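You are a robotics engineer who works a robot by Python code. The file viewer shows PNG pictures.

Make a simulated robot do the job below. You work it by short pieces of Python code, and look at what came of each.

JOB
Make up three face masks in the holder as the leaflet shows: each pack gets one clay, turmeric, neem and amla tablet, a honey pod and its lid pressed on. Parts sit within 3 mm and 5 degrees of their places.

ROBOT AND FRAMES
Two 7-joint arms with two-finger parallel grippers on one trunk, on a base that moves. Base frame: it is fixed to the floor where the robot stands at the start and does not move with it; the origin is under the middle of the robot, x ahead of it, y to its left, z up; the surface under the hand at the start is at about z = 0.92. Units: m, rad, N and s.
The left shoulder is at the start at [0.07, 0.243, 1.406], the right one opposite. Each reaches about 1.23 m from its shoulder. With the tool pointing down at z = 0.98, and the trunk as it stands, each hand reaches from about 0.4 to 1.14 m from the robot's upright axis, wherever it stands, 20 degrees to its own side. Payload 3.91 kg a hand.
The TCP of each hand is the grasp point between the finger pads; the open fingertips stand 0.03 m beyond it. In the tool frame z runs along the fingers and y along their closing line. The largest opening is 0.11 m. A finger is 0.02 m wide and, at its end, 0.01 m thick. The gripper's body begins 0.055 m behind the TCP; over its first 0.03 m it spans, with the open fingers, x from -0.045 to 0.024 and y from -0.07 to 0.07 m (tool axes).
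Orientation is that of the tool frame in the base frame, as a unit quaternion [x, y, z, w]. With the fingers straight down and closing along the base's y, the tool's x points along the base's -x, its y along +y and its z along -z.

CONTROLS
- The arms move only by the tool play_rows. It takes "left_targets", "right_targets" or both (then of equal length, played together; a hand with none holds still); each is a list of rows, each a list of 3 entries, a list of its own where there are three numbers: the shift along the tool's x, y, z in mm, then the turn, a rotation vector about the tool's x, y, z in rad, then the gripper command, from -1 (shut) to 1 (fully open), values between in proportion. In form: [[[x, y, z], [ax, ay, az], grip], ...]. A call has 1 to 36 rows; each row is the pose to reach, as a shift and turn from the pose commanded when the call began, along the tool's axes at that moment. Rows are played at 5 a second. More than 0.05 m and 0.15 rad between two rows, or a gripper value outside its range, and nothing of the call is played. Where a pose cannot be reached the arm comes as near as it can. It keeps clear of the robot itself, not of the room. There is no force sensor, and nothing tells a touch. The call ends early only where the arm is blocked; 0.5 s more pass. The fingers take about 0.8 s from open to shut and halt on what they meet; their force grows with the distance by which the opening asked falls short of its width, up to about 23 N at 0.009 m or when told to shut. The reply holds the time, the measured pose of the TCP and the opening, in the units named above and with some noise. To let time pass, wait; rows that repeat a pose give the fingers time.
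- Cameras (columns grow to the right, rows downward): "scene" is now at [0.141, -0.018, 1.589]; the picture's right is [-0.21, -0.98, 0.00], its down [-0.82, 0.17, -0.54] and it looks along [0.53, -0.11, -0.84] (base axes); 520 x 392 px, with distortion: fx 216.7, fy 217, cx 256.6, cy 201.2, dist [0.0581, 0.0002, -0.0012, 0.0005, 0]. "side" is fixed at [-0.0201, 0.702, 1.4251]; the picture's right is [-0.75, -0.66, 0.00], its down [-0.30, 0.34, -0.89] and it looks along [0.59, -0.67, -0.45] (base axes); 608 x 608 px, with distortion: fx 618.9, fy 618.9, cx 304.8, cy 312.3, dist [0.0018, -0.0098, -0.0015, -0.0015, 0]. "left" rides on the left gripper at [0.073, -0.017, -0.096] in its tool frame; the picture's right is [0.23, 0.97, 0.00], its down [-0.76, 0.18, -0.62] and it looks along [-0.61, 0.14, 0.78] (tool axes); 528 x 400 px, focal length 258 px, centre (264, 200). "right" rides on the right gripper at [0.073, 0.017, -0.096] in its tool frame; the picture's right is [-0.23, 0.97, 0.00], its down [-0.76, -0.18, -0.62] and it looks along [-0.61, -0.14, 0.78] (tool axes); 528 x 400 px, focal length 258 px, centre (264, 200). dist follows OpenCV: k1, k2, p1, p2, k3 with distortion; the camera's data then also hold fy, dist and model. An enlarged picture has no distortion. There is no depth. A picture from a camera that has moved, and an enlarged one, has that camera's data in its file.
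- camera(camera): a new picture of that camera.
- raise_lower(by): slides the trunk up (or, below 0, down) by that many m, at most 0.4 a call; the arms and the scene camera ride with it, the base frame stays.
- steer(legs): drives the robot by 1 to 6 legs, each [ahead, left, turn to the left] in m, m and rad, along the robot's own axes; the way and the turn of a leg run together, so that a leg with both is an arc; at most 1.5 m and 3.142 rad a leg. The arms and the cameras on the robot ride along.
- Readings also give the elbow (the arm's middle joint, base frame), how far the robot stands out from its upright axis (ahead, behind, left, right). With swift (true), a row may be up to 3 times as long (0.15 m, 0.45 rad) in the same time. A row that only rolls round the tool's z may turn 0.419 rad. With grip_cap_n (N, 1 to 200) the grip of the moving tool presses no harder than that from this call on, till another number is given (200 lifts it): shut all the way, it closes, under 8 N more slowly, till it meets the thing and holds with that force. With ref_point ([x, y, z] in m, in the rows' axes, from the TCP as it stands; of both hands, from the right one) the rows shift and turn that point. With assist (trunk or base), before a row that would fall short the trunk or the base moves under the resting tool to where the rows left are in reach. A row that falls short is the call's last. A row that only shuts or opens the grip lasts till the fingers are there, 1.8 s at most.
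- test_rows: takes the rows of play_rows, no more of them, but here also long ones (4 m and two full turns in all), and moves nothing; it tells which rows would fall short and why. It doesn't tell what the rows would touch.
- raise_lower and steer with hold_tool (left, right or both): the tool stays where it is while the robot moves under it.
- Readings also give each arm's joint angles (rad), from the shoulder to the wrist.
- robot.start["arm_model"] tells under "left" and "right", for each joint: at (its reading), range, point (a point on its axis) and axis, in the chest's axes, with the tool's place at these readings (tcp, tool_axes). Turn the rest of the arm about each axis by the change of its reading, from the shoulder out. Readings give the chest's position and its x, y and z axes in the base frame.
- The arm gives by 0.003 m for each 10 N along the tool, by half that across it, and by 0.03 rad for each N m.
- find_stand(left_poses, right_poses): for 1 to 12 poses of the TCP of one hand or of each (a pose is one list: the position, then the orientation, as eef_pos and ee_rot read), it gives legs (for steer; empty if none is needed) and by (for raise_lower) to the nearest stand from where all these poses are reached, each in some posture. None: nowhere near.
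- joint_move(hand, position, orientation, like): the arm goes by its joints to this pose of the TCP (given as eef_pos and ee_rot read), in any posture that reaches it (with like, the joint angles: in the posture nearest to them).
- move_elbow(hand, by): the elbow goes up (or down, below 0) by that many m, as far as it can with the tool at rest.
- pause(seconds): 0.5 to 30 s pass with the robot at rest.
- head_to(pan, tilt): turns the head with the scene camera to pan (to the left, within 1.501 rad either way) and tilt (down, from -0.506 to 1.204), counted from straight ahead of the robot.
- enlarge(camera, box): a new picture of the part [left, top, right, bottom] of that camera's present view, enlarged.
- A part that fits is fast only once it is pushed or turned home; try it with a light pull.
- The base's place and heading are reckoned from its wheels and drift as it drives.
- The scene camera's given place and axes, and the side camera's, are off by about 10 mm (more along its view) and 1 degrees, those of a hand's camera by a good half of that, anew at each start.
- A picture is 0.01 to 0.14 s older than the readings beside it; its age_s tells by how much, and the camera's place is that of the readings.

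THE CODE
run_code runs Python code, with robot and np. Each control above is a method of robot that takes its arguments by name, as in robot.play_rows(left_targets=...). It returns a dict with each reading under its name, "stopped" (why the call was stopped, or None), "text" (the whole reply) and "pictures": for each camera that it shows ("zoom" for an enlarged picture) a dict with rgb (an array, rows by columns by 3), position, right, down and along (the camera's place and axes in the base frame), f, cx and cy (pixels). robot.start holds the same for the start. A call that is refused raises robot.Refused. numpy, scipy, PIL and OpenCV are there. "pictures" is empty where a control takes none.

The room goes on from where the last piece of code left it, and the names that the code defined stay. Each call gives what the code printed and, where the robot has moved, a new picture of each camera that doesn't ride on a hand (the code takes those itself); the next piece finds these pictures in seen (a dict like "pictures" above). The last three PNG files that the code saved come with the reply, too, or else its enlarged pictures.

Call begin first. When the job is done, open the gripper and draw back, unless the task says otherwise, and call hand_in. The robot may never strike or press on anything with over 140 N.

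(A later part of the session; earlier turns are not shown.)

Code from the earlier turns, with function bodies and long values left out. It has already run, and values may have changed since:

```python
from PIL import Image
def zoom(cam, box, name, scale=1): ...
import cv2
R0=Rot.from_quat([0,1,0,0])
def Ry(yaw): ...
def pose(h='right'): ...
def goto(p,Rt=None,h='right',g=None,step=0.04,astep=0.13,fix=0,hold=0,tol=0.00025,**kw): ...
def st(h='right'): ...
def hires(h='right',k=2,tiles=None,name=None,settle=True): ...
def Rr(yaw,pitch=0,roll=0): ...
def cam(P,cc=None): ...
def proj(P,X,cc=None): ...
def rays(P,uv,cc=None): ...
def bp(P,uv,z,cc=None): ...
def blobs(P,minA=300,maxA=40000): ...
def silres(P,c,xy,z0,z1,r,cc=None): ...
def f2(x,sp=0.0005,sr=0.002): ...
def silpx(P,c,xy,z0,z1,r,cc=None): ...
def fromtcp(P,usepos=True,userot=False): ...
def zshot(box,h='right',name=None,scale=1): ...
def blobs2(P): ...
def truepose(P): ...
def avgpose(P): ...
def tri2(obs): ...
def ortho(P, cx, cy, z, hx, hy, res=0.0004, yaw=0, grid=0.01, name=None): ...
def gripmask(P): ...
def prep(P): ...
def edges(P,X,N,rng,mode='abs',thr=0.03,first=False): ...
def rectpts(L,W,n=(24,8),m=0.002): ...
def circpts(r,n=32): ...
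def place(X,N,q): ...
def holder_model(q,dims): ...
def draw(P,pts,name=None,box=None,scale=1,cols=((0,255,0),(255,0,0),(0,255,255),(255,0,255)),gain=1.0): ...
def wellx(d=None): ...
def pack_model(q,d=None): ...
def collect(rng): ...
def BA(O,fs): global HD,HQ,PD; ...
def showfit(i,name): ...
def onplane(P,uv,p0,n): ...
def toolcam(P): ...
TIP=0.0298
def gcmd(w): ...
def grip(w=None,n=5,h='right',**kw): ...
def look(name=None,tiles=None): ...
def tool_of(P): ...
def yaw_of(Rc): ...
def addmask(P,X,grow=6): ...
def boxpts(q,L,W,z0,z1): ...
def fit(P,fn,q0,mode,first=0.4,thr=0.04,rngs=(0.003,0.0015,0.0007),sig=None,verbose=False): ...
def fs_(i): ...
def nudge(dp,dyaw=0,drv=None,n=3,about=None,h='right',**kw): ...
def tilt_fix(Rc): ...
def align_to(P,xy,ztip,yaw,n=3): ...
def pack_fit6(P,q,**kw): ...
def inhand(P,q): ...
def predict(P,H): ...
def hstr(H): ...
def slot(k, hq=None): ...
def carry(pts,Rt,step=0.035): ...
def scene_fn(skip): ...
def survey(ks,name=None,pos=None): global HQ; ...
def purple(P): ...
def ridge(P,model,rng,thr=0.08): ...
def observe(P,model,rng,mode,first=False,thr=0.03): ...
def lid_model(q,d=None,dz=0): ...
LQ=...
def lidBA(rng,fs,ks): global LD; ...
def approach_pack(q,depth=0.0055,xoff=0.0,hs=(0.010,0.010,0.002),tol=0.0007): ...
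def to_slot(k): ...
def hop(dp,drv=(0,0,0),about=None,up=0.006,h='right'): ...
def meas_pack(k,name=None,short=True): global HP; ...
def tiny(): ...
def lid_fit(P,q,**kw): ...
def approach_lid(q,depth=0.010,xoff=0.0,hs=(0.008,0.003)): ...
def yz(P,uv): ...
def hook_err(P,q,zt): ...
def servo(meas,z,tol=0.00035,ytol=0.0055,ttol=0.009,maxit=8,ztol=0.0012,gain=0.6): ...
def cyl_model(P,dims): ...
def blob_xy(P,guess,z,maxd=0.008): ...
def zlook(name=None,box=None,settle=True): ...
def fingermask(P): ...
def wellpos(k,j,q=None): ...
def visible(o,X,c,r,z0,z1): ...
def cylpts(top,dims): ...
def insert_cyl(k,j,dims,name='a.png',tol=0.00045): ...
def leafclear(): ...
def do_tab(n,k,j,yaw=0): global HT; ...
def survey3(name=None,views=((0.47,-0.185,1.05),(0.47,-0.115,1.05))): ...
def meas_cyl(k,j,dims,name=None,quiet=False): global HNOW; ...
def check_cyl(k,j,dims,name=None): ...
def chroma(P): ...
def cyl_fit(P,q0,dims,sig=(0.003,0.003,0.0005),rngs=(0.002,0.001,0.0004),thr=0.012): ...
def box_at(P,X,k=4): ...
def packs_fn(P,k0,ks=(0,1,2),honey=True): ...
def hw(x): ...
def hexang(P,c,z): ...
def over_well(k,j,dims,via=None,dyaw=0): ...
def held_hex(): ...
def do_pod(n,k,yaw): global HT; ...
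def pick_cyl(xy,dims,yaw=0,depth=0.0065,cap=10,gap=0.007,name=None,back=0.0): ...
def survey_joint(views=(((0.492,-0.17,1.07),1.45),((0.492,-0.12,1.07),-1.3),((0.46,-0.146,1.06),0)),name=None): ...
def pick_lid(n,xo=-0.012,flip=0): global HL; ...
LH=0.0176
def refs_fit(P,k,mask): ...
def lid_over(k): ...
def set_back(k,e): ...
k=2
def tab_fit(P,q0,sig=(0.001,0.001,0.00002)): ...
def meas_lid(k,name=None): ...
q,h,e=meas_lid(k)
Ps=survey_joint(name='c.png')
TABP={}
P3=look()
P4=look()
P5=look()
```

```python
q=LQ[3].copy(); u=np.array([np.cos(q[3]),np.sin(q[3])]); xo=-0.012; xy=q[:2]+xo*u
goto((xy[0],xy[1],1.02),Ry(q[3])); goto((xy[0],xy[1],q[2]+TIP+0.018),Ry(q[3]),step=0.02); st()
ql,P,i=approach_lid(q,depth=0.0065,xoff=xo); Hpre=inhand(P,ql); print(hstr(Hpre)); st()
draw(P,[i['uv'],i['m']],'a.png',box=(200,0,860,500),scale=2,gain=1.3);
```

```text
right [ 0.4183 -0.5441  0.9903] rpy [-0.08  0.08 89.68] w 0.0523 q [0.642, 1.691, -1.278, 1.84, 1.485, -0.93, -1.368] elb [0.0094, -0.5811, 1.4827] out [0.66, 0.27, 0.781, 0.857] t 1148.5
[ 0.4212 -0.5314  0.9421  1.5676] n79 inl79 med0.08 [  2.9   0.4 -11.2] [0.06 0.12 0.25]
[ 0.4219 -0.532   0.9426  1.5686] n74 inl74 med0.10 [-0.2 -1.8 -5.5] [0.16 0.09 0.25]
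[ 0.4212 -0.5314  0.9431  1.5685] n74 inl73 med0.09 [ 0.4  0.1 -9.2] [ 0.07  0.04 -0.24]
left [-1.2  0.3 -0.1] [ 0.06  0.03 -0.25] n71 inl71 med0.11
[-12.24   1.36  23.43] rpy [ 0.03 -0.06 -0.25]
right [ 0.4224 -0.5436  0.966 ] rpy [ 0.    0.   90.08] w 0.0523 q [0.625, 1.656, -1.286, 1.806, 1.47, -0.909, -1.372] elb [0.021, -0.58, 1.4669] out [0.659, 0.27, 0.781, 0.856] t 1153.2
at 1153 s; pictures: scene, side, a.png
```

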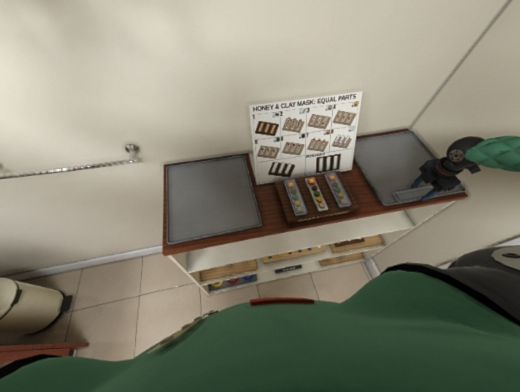

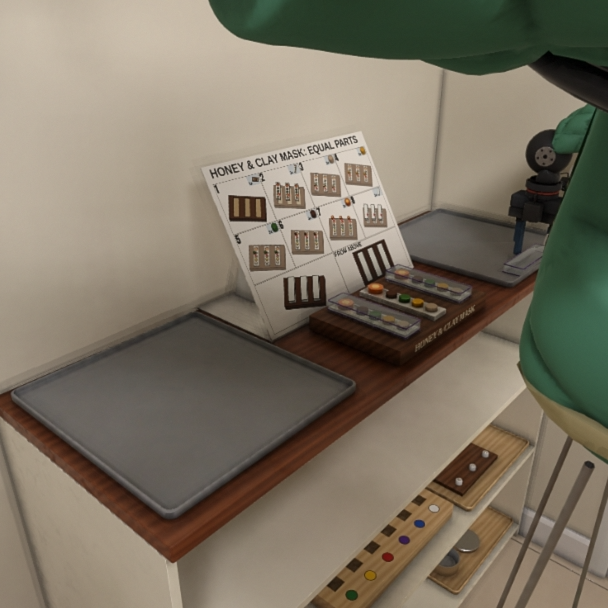

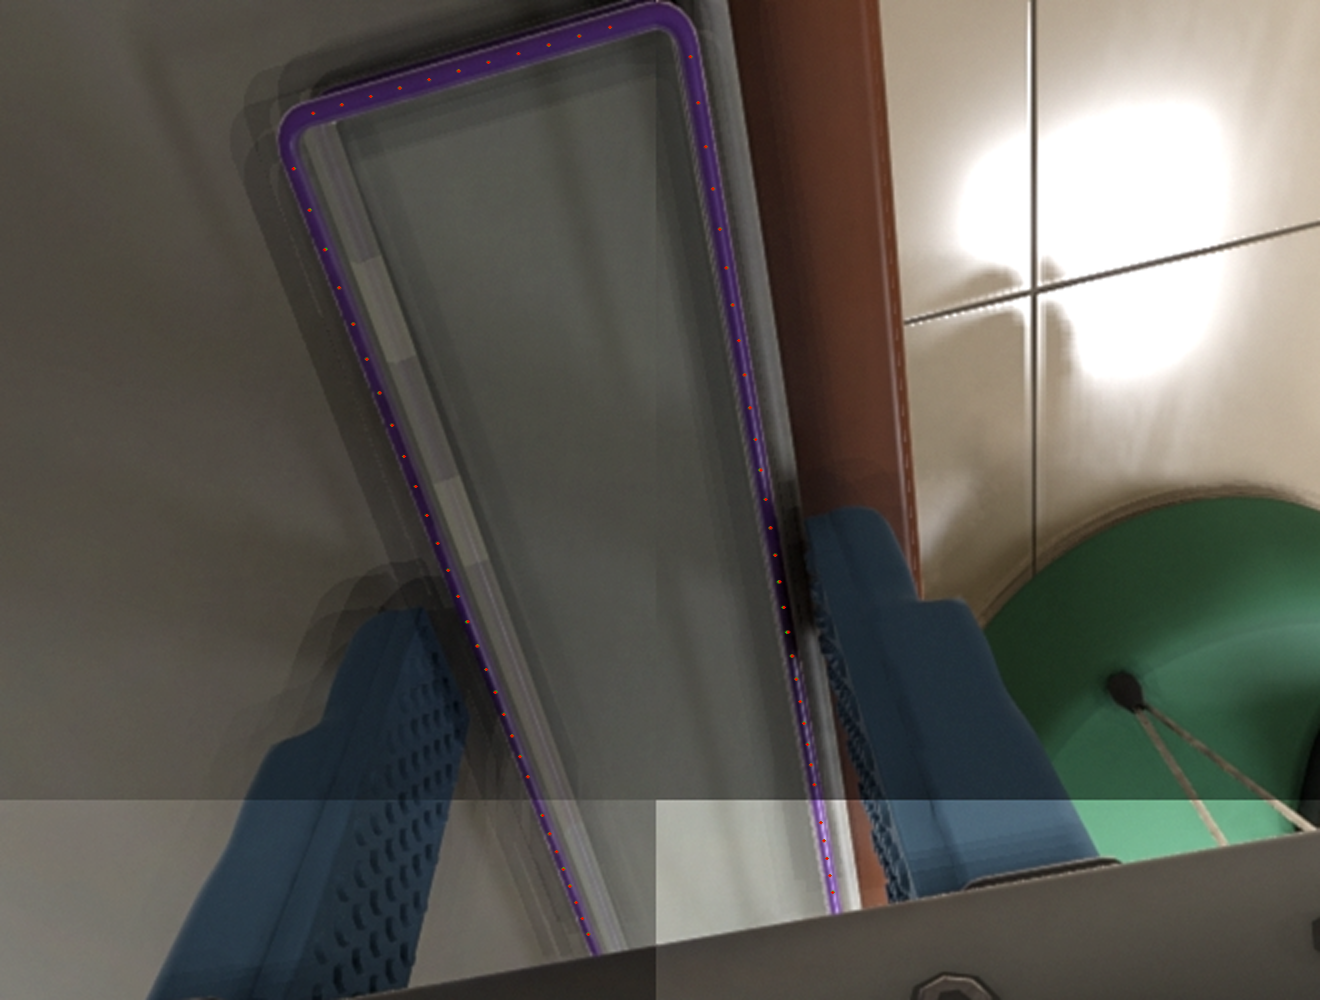

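```python
w=grip(None,n=6,grip_cap_n=16); print(w); assert abs(w-0.0427)<0.001
z0=pose()[0][2]
nudge([0.001,0,0.005],n=3); nudge([0.035,0,0],n=5)
nudge([0,0,z0-0.0005-pose()[0][2]],n=4); st()
grip(0.052,n=5); nudge([0,0,0.012],n=3)
q=ql.copy(); q[0]+=0.037
P=look(); q,i=lid_fit(P,q[:4],rngs=(0.004,0.002,0.0007)); print(q,fs_(i)); assert i['inl']>40
LQ[3]=q
ql,P,i=approach_lid(q,depth=0.011,xoff=xo,hs=(0.003,)); Hpre=inhand(P,ql); print(hstr(Hpre))
w=grip(None,n=6,grip_cap_n=16); assert abs(w-0.0427)<0.001,w
nudge([0,0,0.025],n=5)
P=look(); H0=(Hpre[0]*[1,0,1]+[0,0.0002,0],R0.inv())
q,i=lid_fit(P,predict(P,H0),sig=[0.002,0.001,0.001,0.01,0.004,0.01]); HL=inhand(P,q); print('held',w,hstr(HL),fs_(i)); assert i['inl']>30
draw(P,[i['uv'],i['m']],'b.png',box=(200,0,860,500),scale=2,gain=1.3); st()
```

```text
0.0429
right [ 0.4576 -0.5436  0.9667] rpy [ 0.24 -0.24 90.  ] w 0.0429 q [0.641, 1.6, -1.246, 1.751, 1.48, -0.969, -1.388] elb [0.0413, -0.5809, 1.4449] out [0.659, 0.27, 0.781, 0.855] t 1158.5
[ 0.45835806 -0.53078839  0.94250014  1.5720735 ] n75 inl74 med0.09
[ 0.4584 -0.5308  0.9425  1.572 ] n75 inl75 med0.08 [ 0.2  1.2 -2.4] [-0.41 -0.15  0.12]
[ 0.4582 -0.5316  0.9426  1.572 ] n73 inl72 med0.09 [ -0.5  -0.2 -14.4] [0.11 0.17 0.11]
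left [0.6 0.1 0.7] [-0.05  0.04  0.11] n63 inl61 med0.10
[-12.11  -0.4   18.14] rpy [0.04 0.05 0.11]
held 0.0426 [-11.52   0.23  18.42] rpy [ 0.    0.22 -0.08] n43 inl43 med0.07
right [ 0.4568 -0.5434  0.9865] rpy [ 0.16 -0.16 90.  ] w 0.0426 q [0.642, 1.623, -1.223, 1.772, 1.489, -0.991, -1.388] elb [0.0328, -0.5833, 1.4555] out [0.659, 0.27, 0.781, 0.856] t 1169.2
at 1169 s; pictures: scene, side, b.png
```

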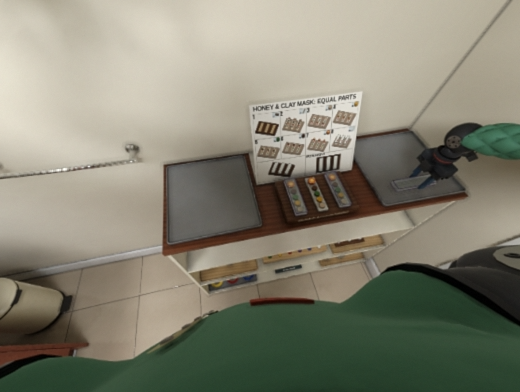

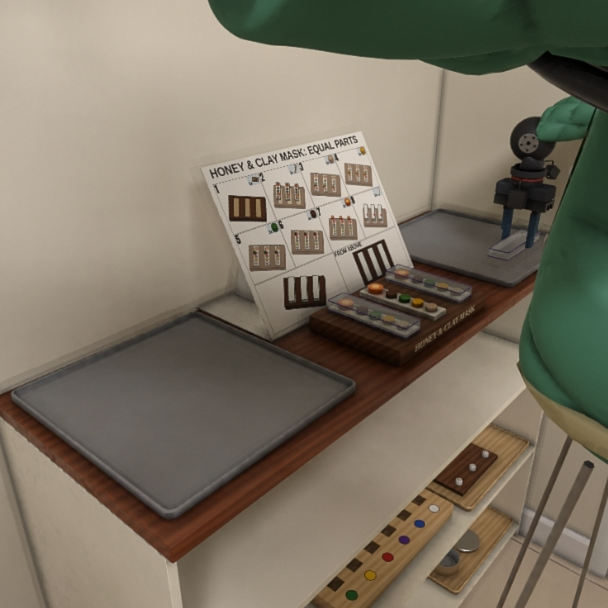

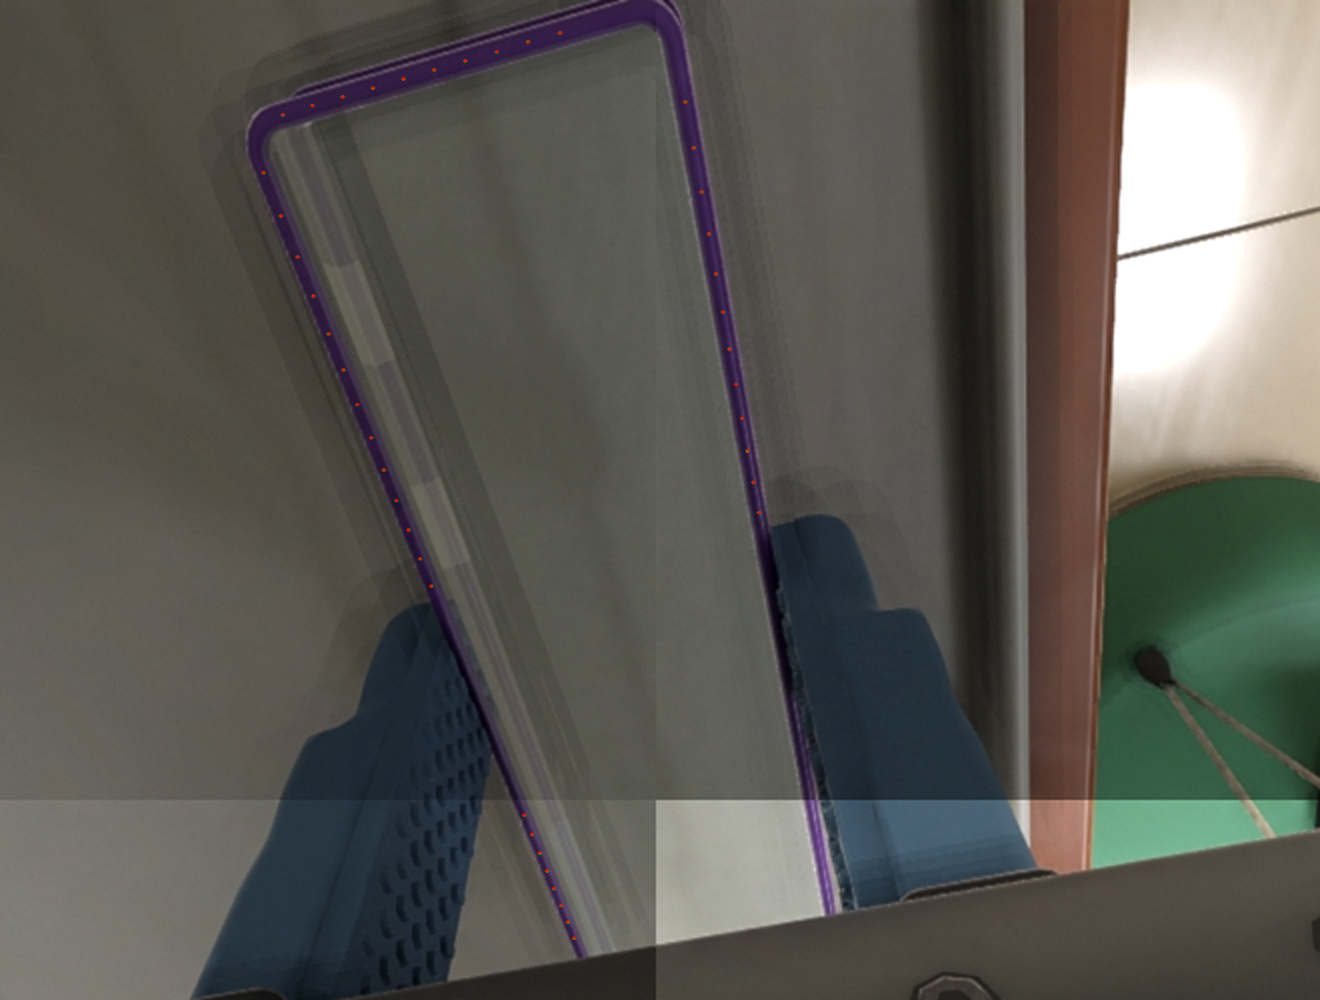

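```python
k=1
lid_over(k)
q,h,e=meas_lid(k)
nudge([-e[0],-e[1],0.008-e[2]],drv=[0,0,-e[3]*0.8],about=q[:3],n=4)
q,h,e=meas_lid(k,'a.png')
P=meas_lid.P; q0=predict(P,HL)
draw(P,[proj(P,lid_model(q0)[0]),proj(P,lid_model(q0,dz=-LH)[0])],'b.png',box=(290,0,590,160),scale=5,gain=1.5);
```

```text
right [ 0.4787 -0.1478  1.0079] rpy [ 0.    0.   -0.11] w 0.0426 q [0.735, 1.229, -1.197, 2.225, 1.096, -1.395, 0.99] elb [0.1727, -0.5393, 1.3033] out [0.659, 0.27, 0.783, 0.83] t 1178.8
t1179 lid-pack mm [-0.5  -1.79 15.54] yaw -0.27 tilt [0.01 0.07] | 43 119/124 tabs 4 [ 0.09 -0.03] | slip [ 0.02  0.03 -0.18] [ 0.03 -0.    0.02] w 0.0426
t1181 lid-pack mm [ 0.28 -0.36  9.45] yaw 0.23 tilt [0.05 0.11] | 43 120/124 tabs 4 [ 0.08 -0.06] | slip [ 0.03  0.01 -0.18] [ 0.02 -0.    0.07] w 0.0426
at 1181 s; pictures: scene, side, a.png, b.png
```

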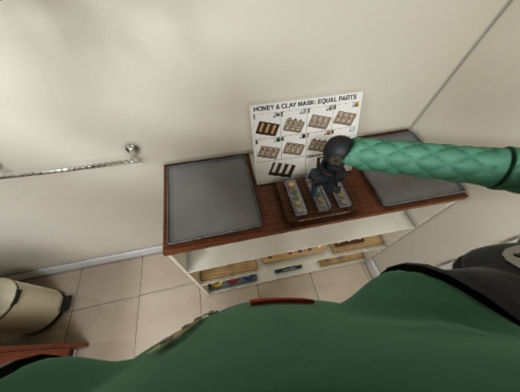

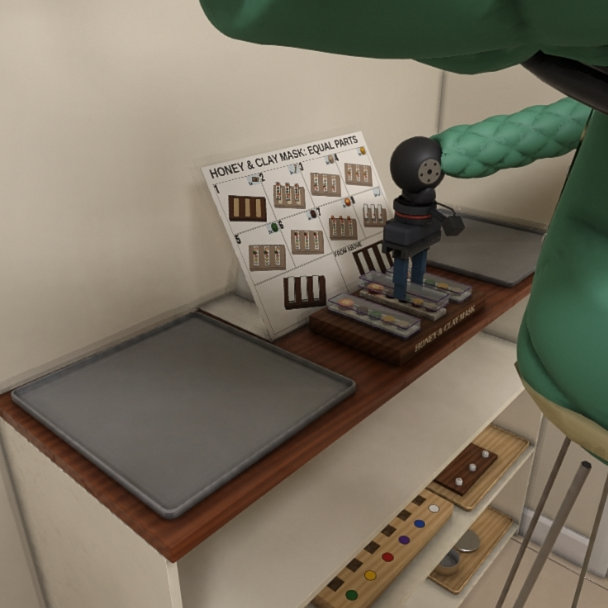

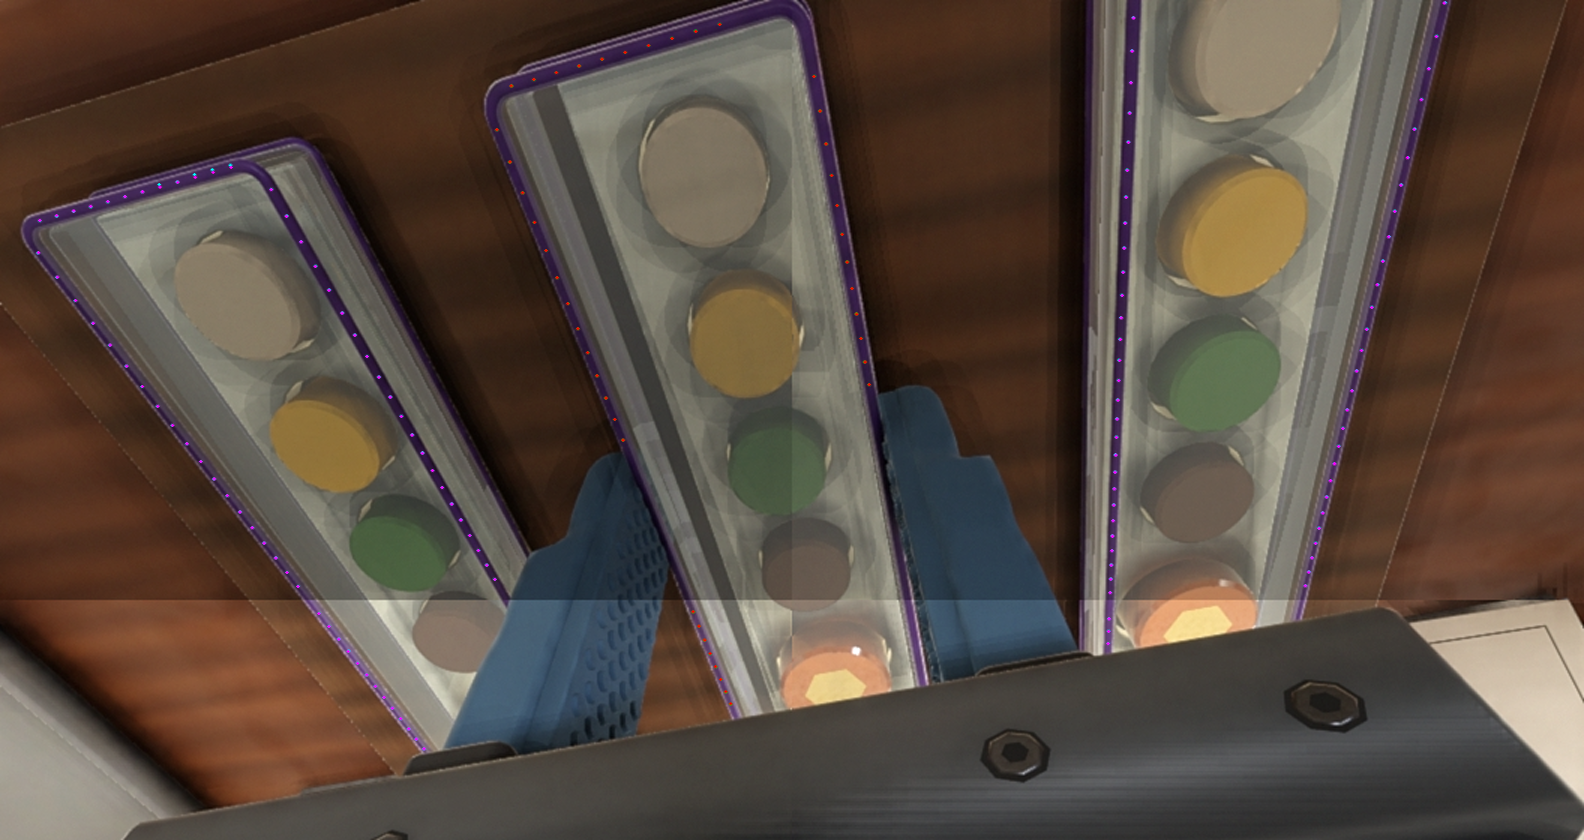

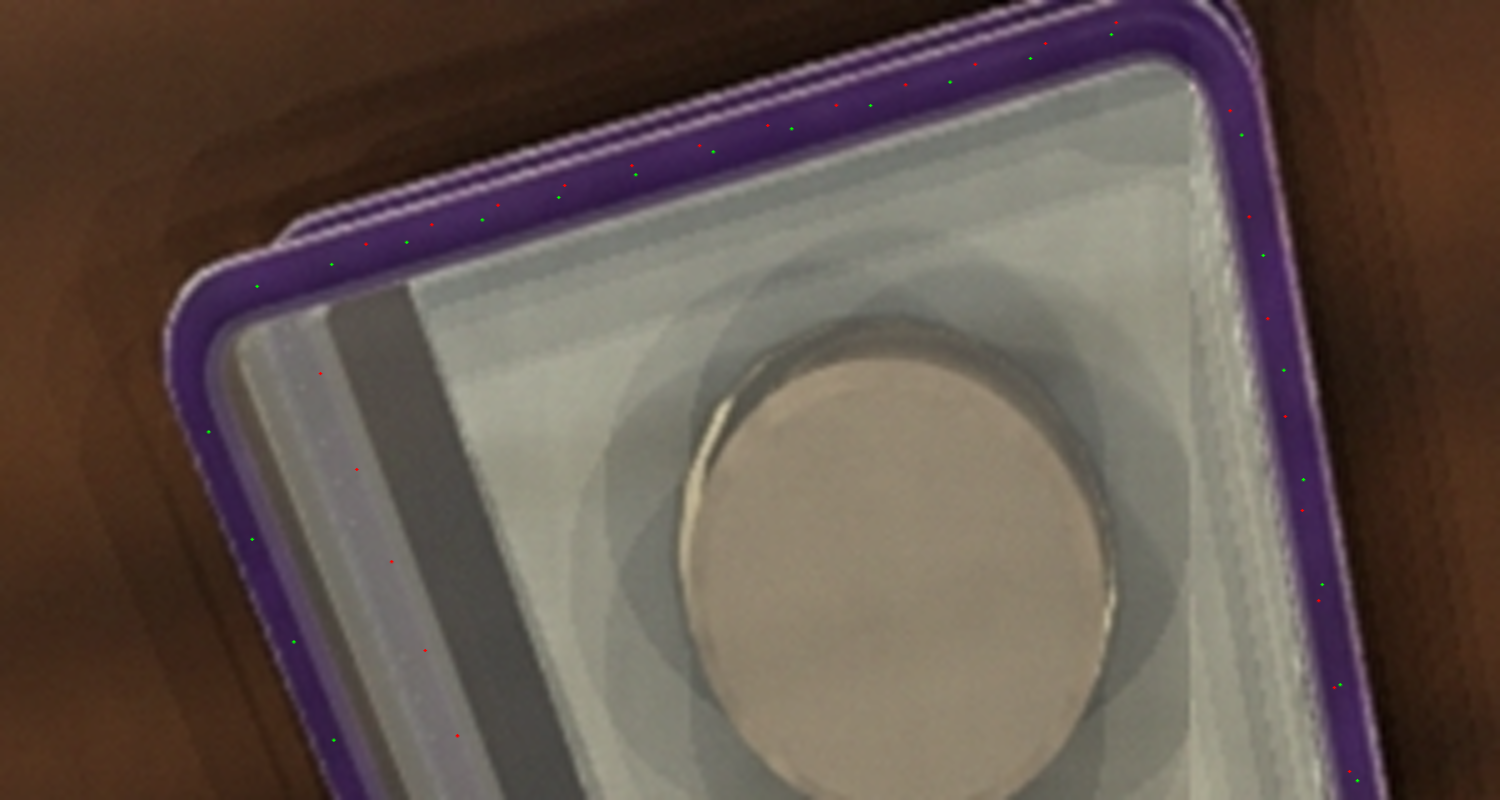

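```python
ok,q,h,e=servo(lambda:meas_lid(k,'a.png'),0.002,ztol=0.001,tol=0.00035,ytol=0.0035,maxit=14,gain=0.5)
print(ok)
if ok:
    cmd=e[2]
    for dz in (0.0032,0.002,0.002):
        z0=e[2]
        nudge([-0.25*e[0],-0.25*e[1],-dz],n=3); cmd-=dz
        q,h,e=meas_lid(k,'a.png')
        if z0-e[2]<dz*0.4 or abs(q[5]-h[5])>0.015: print('not following'); break
    print('cmd',cmd)
st()
```

```text
t1182 lid-pack mm [ 0.29 -0.34  9.47] yaw 0.22 tilt [0.05 0.12] | 43 121/124 tabs 4 [ 0.08 -0.06] | slip [ 0.02  0.02 -0.21] [ 0.03 -0.    0.02] w 0.0426
t1183 lid-pack mm [-0.01  0.85  2.29] yaw 0.23 tilt [0.05 0.13] | 45 110/113 tabs 4 [ 0.08 -0.09] | slip [ 0.04  0.   -0.17] [-0.   -0.    0.11] w 0.0426
t1184 lid-pack mm [0.27 0.44 1.53] yaw 0.23 tilt [0.05 0.14] | 43 110/112 tabs 4 [ 0.08 -0.05] | slip [ 0.04  0.02 -0.27] [ 0.02 -0.01  0.06] w 0.0426
t1186 lid-pack mm [-0.65 -0.69  1.8 ] yaw -0.27 tilt [0.08 0.2 ] | 44 114/115 tabs 4 [ 0.08 -0.06] | slip [ 0.04  0.01 -0.24] [ 0.01 -0.    0.06] w 0.0426
t1187 lid-pack mm [-0.39  0.16  2.45] yaw -0.27 tilt [0.08 0.2 ] | 43 112/115 tabs 4 [ 0.09 -0.05] | slip [ 0.03  0.02 -0.24] [ 0.02 -0.01  0.05] w 0.0426
t1189 lid-pack mm [0.81 0.21 1.41] yaw 0.05 tilt [ 0.05 -0.01] | 43 109/112 tabs 4 [ 0.09 -0.06] | slip [ 0.04  0.02 -0.25] [ 0.03 -0.    0.07] w 0.0426
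t1190 lid-pack mm [-0.58  0.34  2.41] yaw 0.05 tilt [ 0.05 -0.03] | 43 114/114 tabs 4 [ 0.08 -0.04] | slip [ 0.04  0.02 -0.23] [ 0.02 -0.    0.08] w 0.0426
t1192 lid-pack mm [-0.53 -0.99  1.56] yaw 0.05 tilt [ 0.05 -0.02] | 44 114/114 tabs 4 [ 0.06 -0.06] | slip [ 0.04 -0.01 -0.2 ] [-0.   -0.    0.11] w 0.0426
t1193 lid-pack mm [ 0.94 -0.53  2.9 ] yaw 0.05 tilt [ 0.05 -0.03] | 43 115/117 tabs 4 [ 0.1  -0.04] | slip [ 0.03  0.02 -0.25] [ 0.03 -0.    0.05] w 0.0426
t1194 lid-pack mm [0.4  0.38 2.02] yaw 0.05 tilt [ 0.05 -0.03] | 43 112/113 tabs 4 [ 0.09 -0.03] | slip [ 0.04  0.01 -0.24] [ 0.03 -0.    0.07] w 0.0426
t1196 lid-pack mm [0.52 0.25 1.63] yaw 0.05 tilt [ 0.05 -0.03] | 44 111/112 tabs 4 [ 0.07 -0.03] | slip [ 0.04  0.01 -0.23] [ 0.02 -0.01  0.09] w 0.0426
t1197 lid-pack mm [0.52 0.23 1.64] yaw 0.06 tilt [ 0.05 -0.03] | 45 111/112 tabs 4 [ 0.07 -0.02] | slip [ 0.05  0.02 -0.26] [ 0.02 -0.01  0.1 ] w 0.0426
t1198 lid-pack mm [-0.34  0.32  2.22] yaw 0.06 tilt [ 0.04 -0.02] | 44 114/114 tabs 4 [ 0.05 -0.04] | slip [ 0.03  0.01 -0.22] [ 0.03 -0.    0.08] w 0.0426
True
t1200 lid-pack mm [-1.1   0.24 -0.75] yaw 0.06 tilt [0.05 0.01] | 44 109/109 tabs 4 [ 0.04 -0.05] | slip [ 0.04  0.03 -0.3 ] [ 0.04 -0.01  0.05] w 0.0426
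t1201 lid-pack mm [-0.57 -0.06 -3.09] yaw 0.05 tilt [ 0.04 -0.02] | 44 107/107 tabs 4 [ 0.02 -0.05] | slip [ 0.06  0.01 -0.25] [ 0.01 -0.    0.13] w 0.0426
t1203 lid-pack mm [-0.64  0.28 -4.65] yaw 0.02 tilt [ 0.03 -0.08] | 44 107/107 tabs 4 [0.03 0.04] | slip [ 0.06  0.02 -0.31] [ 0.04 -0.01  0.02] w 0.0426
cmd -0.004975866054025573
right [ 0.48   -0.1466  0.9879] rpy [ 0.11 -0.23  0.11] w 0.0426 q [0.71, 1.213, -1.206, 2.204, 1.065, -1.374, 0.986] elb [0.1733, -0.5355, 1.2949] out [0.659, 0.27, 0.784, 0.826] t 1202.7
at 1203 s; pictures: scene, side, a.png
```

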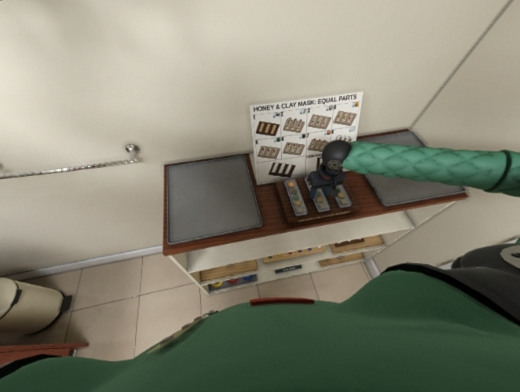

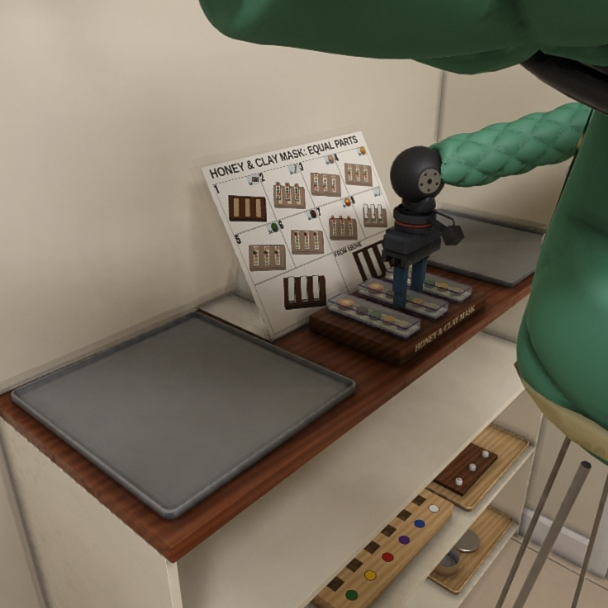

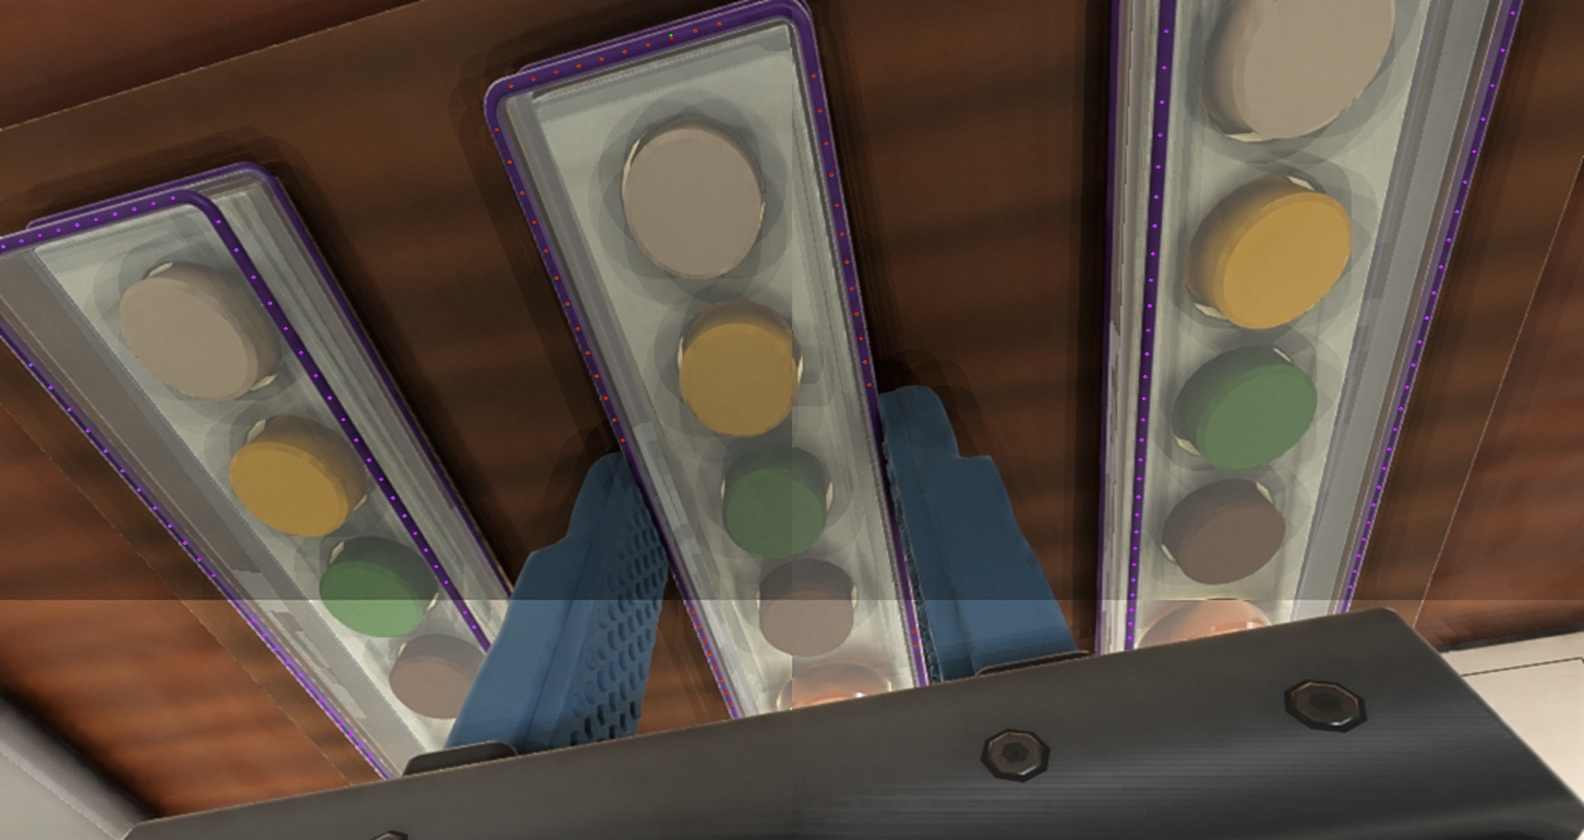

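```python
grip(None,n=3,grip_cap_n=200)
for dz in (0.0025,0.0025,0.003):
    nudge([-0.25*e[0],-0.25*e[1],-dz],n=3); cmd-=dz
    q,h,e=meas_lid(k,'a.png'); print('  cmd',round(cmd*1000,1))
    assert abs(q[5]-h[5])<0.015
nudge([0,0,0.0076],n=4); q,h,e=meas_lid(k); e0=e.copy()
A=robot.enlarge(camera='side',box=[400,286,455,331])['pictures']['zoom']['rgb']
nudge([0,0,0.0028],n=3); q,h,e=meas_lid(k)
B=robot.enlarge(camera='side',box=[400,286,455,331])['pictures']['zoom']['rgb']
im=np.clip(np.hstack([A,B]).astype(float)*1.6,0,255).astype(np.uint8); Image.fromarray(cv2.resize(im,None,fx=1.4,fy=1.4,interpolation=cv2.INTER_CUBIC)).save('b.png')
```

```text
t1205 lid-pack mm [-0.16  0.01 -5.79] yaw 0.02 tilt [-0.04 -0.06] | 42 106/106 tabs 4 [-0.04  0.02] | slip [ 0.07  0.05 -0.42] [ 0.08 -0.01 -0.06] w 0.0422
  cmd -7.5
t1206 lid-pack mm [-0.07  0.02 -5.87] yaw 0.0 tilt [-0.07 -0.09] | 42 106/106 tabs 4 [0.11 0.15] | slip [ 0.07  0.03 -0.32] [ 0.05 -0.01  0.02] w 0.0422
  cmd -10.0
t1208 lid-pack mm [ 0.01  0.03 -5.95] yaw 0.03 tilt [-0.02 -0.1 ] | 44 106/106 tabs 4 [0.28 0.21] | slip [ 0.06  0.02 -0.3 ] [ 0.04 -0.01  0.03] w 0.0422
  cmd -13.0
t1209 lid-pack mm [-0.02 -0.16 -5.27] yaw -0.06 tilt [ 0.03 -0.09] | 42 106/106 tabs 4 [-0.09 -0.73] | slip [ 0.06  0.03 -0.33] [ 0.05 -0.01  0.01] w 0.0422
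t1211 lid-pack mm [-0.18  0.19 -2.18] yaw 0.01 tilt [0.05 0.  ] | 42 107/107 tabs 4 [-0.1  -0.72] | slip [ 0.06  0.01 -0.3 ] [ 0.04 -0.01  0.05] w 0.0422
at 1211 s; pictures: scene, side, a.png, b.png
```

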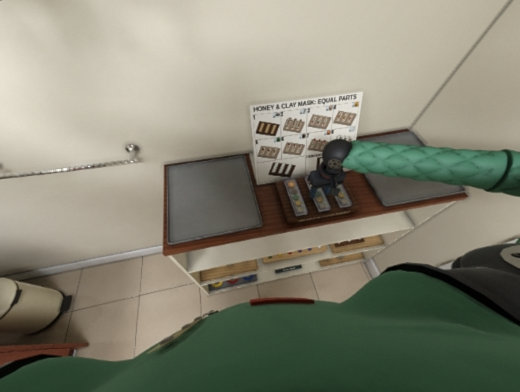

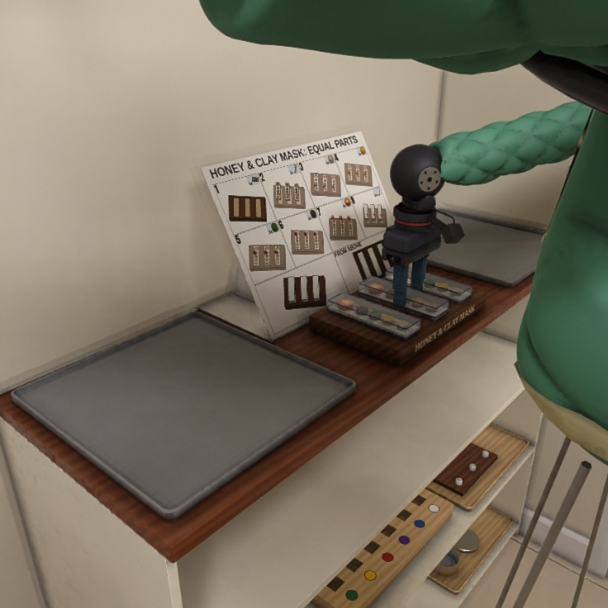

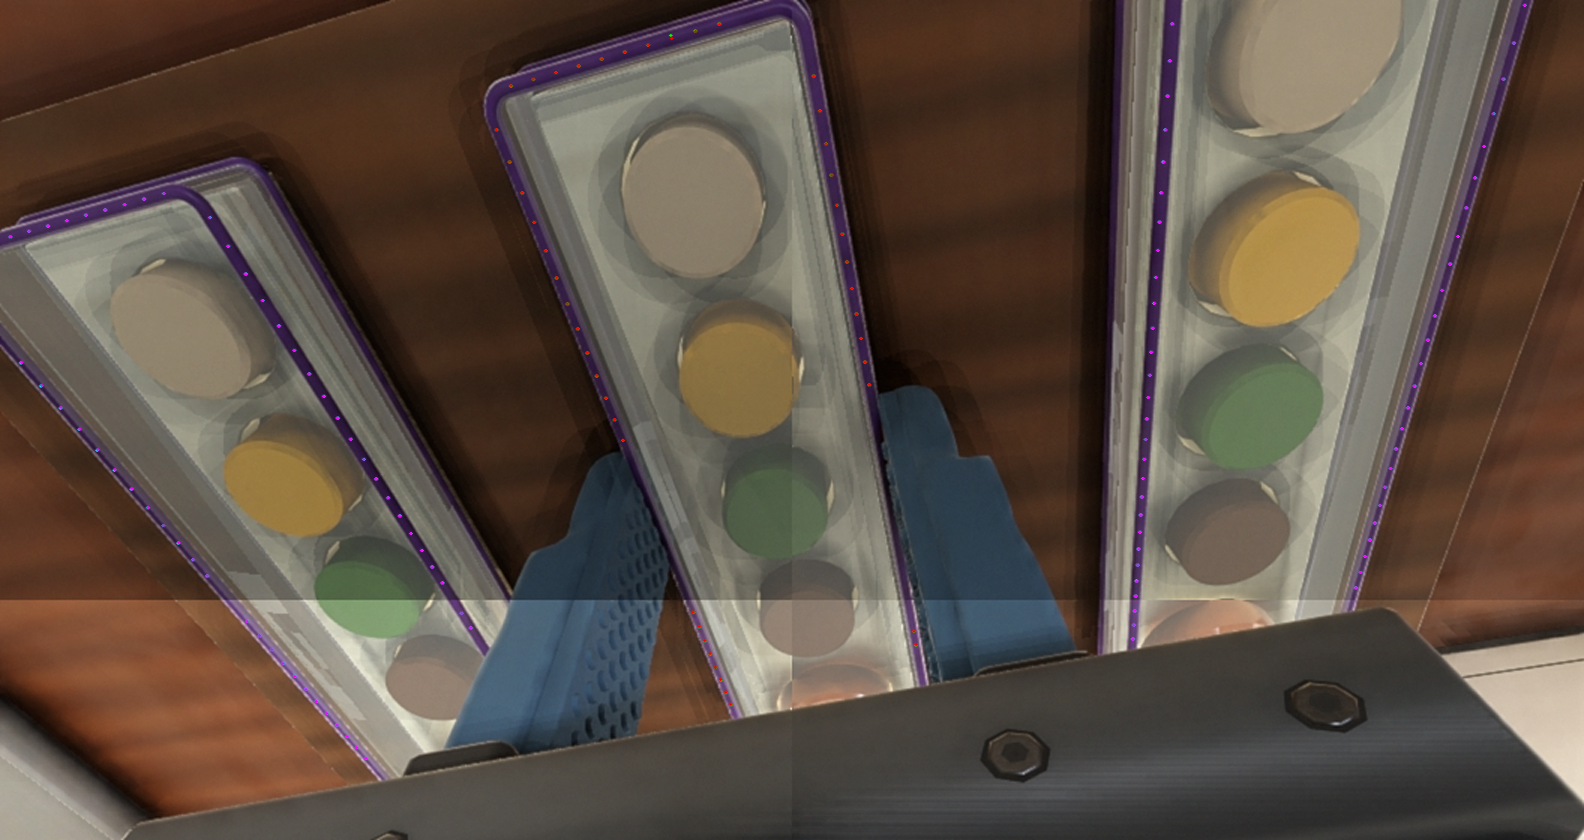

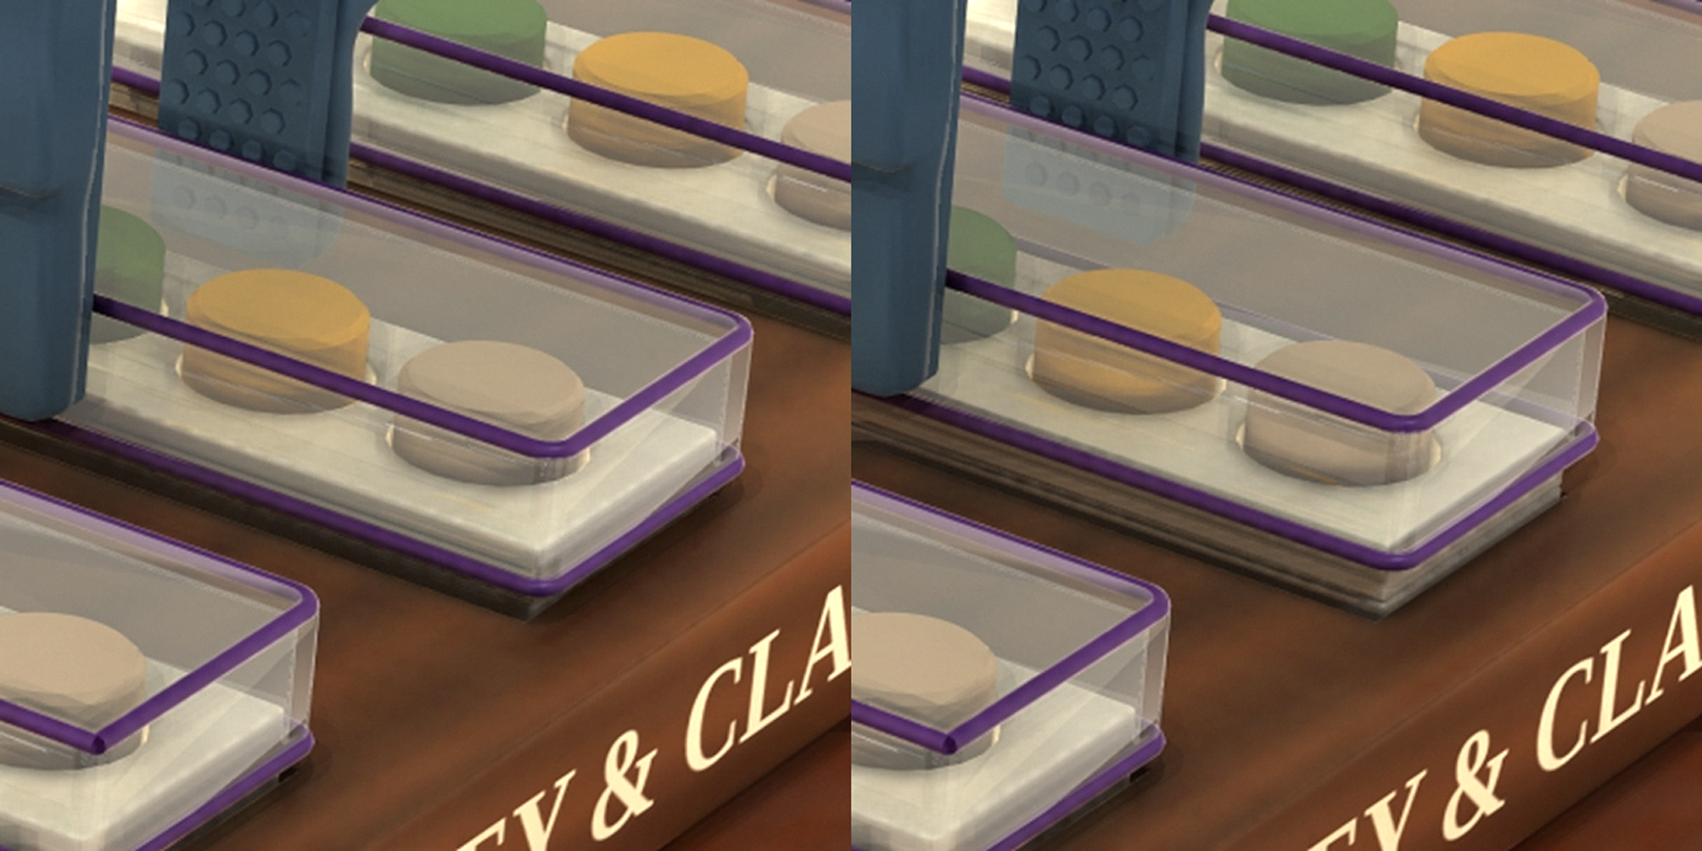

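```python
q,h,e=meas_lid(k); cmd=e[2]
for dz in (0.001,0.001,0.001,0.001,0.001,0.0015):
    nudge([-0.3*e[0],-0.3*e[1],-dz],n=3); cmd-=dz
    q,h,e=meas_lid(k); print('  cmd',round(cmd*1000,1),'tcp z',pose()[0][2])
zoom('side',[345,255,455,345],'b.png',2);
```

```text
t1211 lid-pack mm [-0.15  0.18 -2.24] yaw 0.01 tilt [0.05 0.01] | 41 107/107 tabs 4 [-0.08 -0.71] | slip [ 0.05  0.01 -0.25] [ 0.04 -0.    0.07] w 0.0422
t1212 lid-pack mm [-0.47  0.09 -3.45] yaw 0.01 tilt [0.06 0.04] | 42 108/108 tabs 4 [-0.07 -0.7 ] | slip [ 0.05  0.02 -0.27] [ 0.04 -0.01  0.05] w 0.0422
  cmd -3.2 tcp z 0.9904
t1214 lid-pack mm [-0.45  0.09 -3.46] yaw 0.01 tilt [0.05 0.03] | 43 108/108 tabs 4 [-0.07 -0.71] | slip [ 0.06  0.02 -0.32] [ 0.04 -0.01  0.04] w 0.0422
  cmd -4.2 tcp z 0.9904
t1215 lid-pack mm [ 0.62 -0.38 -4.32] yaw 0.01 tilt [0.07 0.03] | 42 104/106 tabs 4 [ 0.04 -0.71] | slip [ 0.06  0.04 -0.35] [ 0.06 -0.01  0.01] w 0.0422
  cmd -5.2 tcp z 0.9886
t1217 lid-pack mm [-0.03  0.7  -5.23] yaw 0.02 tilt [0.07 0.02] | 43 106/106 tabs 4 [ 0.31 -0.11] | slip [ 0.06  0.04 -0.36] [ 0.06 -0.01  0.01] w 0.0422
  cmd -6.2 tcp z 0.9879
t1218 lid-pack mm [-0.59 -0.62 -7.15] yaw 0.0 tilt [0.07 0.02] | 42 101/101 tabs 4 [ 0.05 -0.54] | slip [ 0.06  0.02 -0.27] [ 0.04 -0.01  0.07] w 0.0422
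  cmd -7.2 tcp z 0.9846
t1220 lid-pack mm [ 0.13  0.3  -7.73] yaw 0.03 tilt [ 0.04 -0.27] | 43 100/100 tabs 4 [ 0.05 -0.51] | slip [ 0.06  0.01 -0.26] [ 0.04 -0.01  0.07] w 0.0422
  cmd -8.7 tcp z 0.9852
at 1220 s; pictures: scene, side, b.png
```

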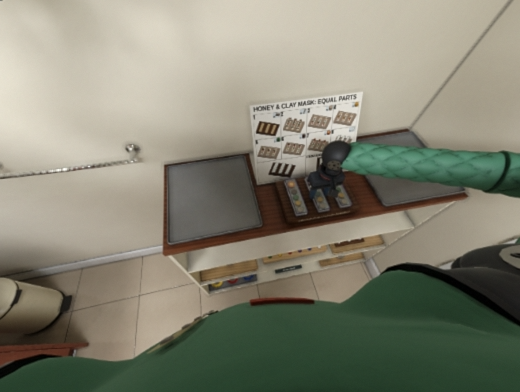

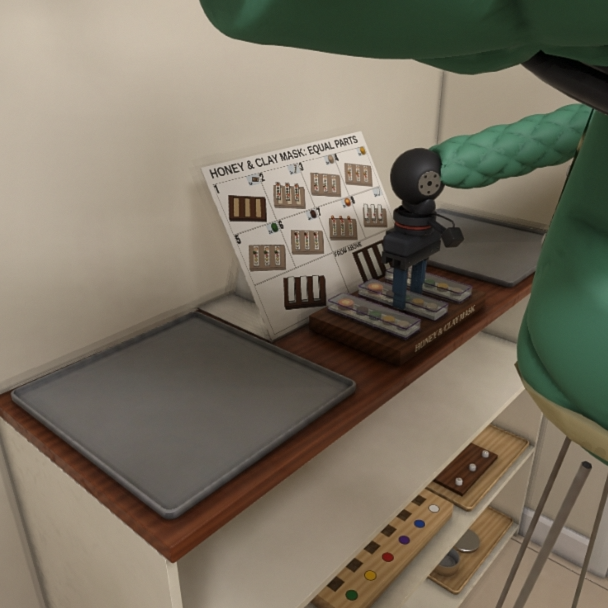

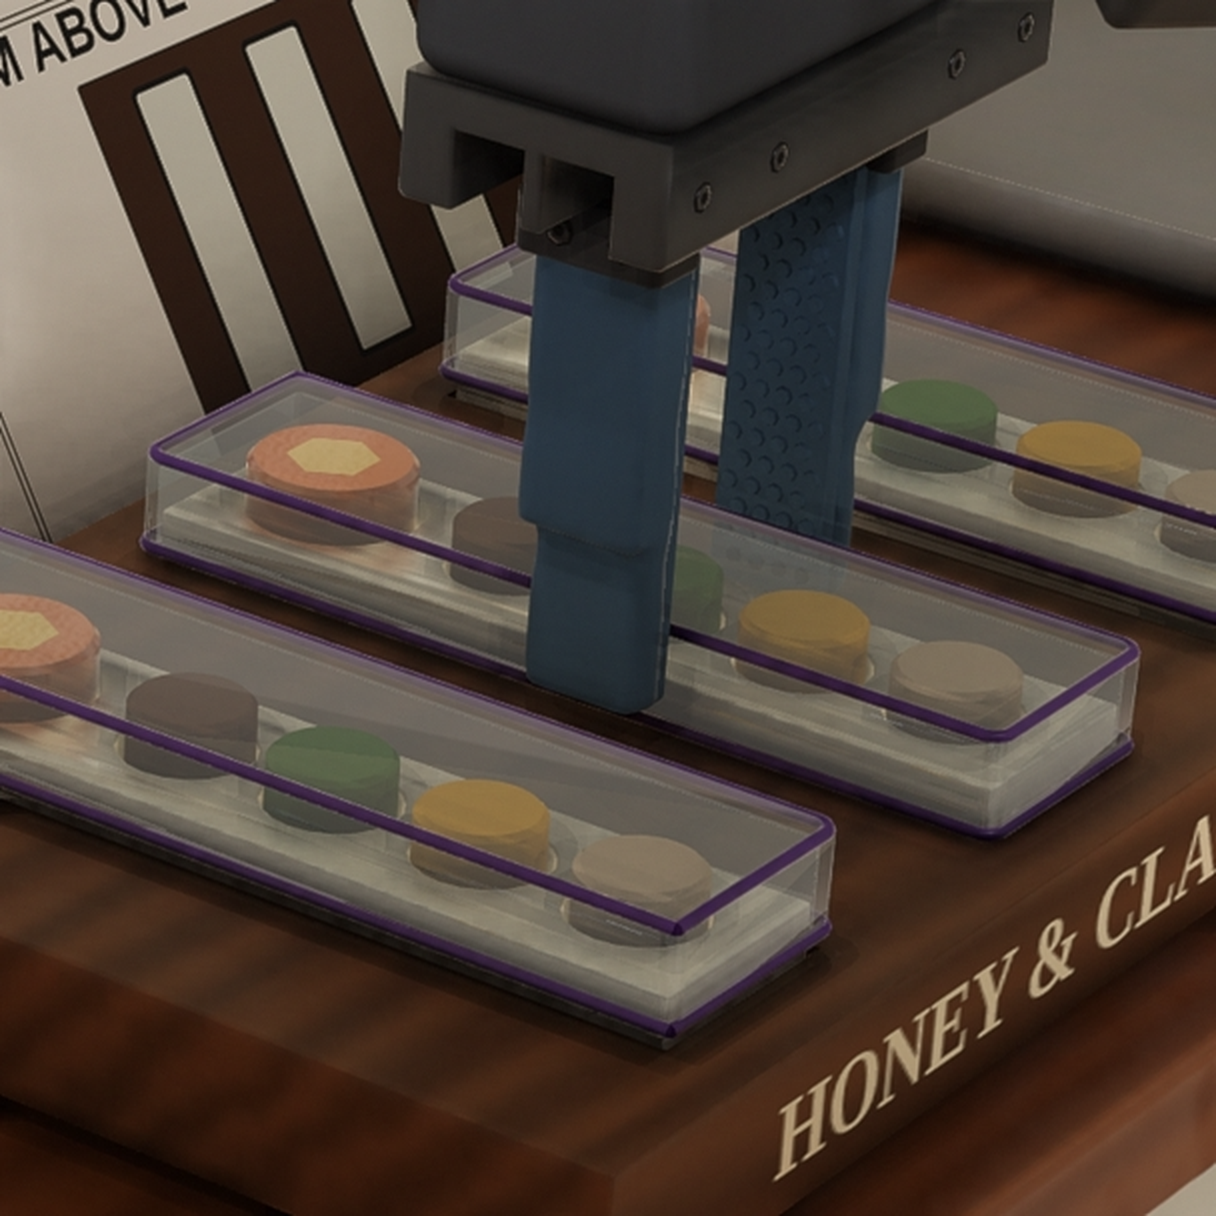

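```python
nudge([0,0,0.005],n=4); q,h,e=meas_lid(k)
A=robot.enlarge(camera='side',box=[400,286,455,331])['pictures']['zoom']['rgb']
Image.fromarray(np.clip(A*1.6,0,255).astype(np.uint8)).save('c.png')
if abs(e[0])<1.5e-3:
    nudge([-0.5*e[0],-0.5*e[1],0.008],n=4); q,h,e=meas_lid(k)
    nudge([0,0,0.025],n=5); q,h,e=meas_lid(k,'a.png')
zoom('side',[345,245,455,345],'b.png',2);
```

```text
t1221 lid-pack mm [-0.03 -0.08 -3.55] yaw 0.0 tilt [0.07 0.  ] | 44 108/108 tabs 4 [ 0.09 -0.53] | slip [ 0.06  0.02 -0.29] [ 0.05 -0.01  0.05] w 0.0422
t1223 lid-pack mm [-0.1  -0.78  4.01] yaw -0.0 tilt [ 0.07 -0.  ] | 43 116/117 tabs 4 [ 0.13 -0.55] | slip [ 0.03  0.05 -0.26] [ 0.07 -0.    0.05] w 0.0422
t1225 lid-pack mm [ 1.1   0.62 28.86] yaw 0.02 tilt [0.07 0.  ] | 43 124/128 tabs 4 [ 0.13 -0.49] | slip [ 0.    0.02 -0.13] [ 0.07 -0.   -0.  ] w 0.0422
at 1225 s; pictures: scene, side, c.png, a.png, b.png
```

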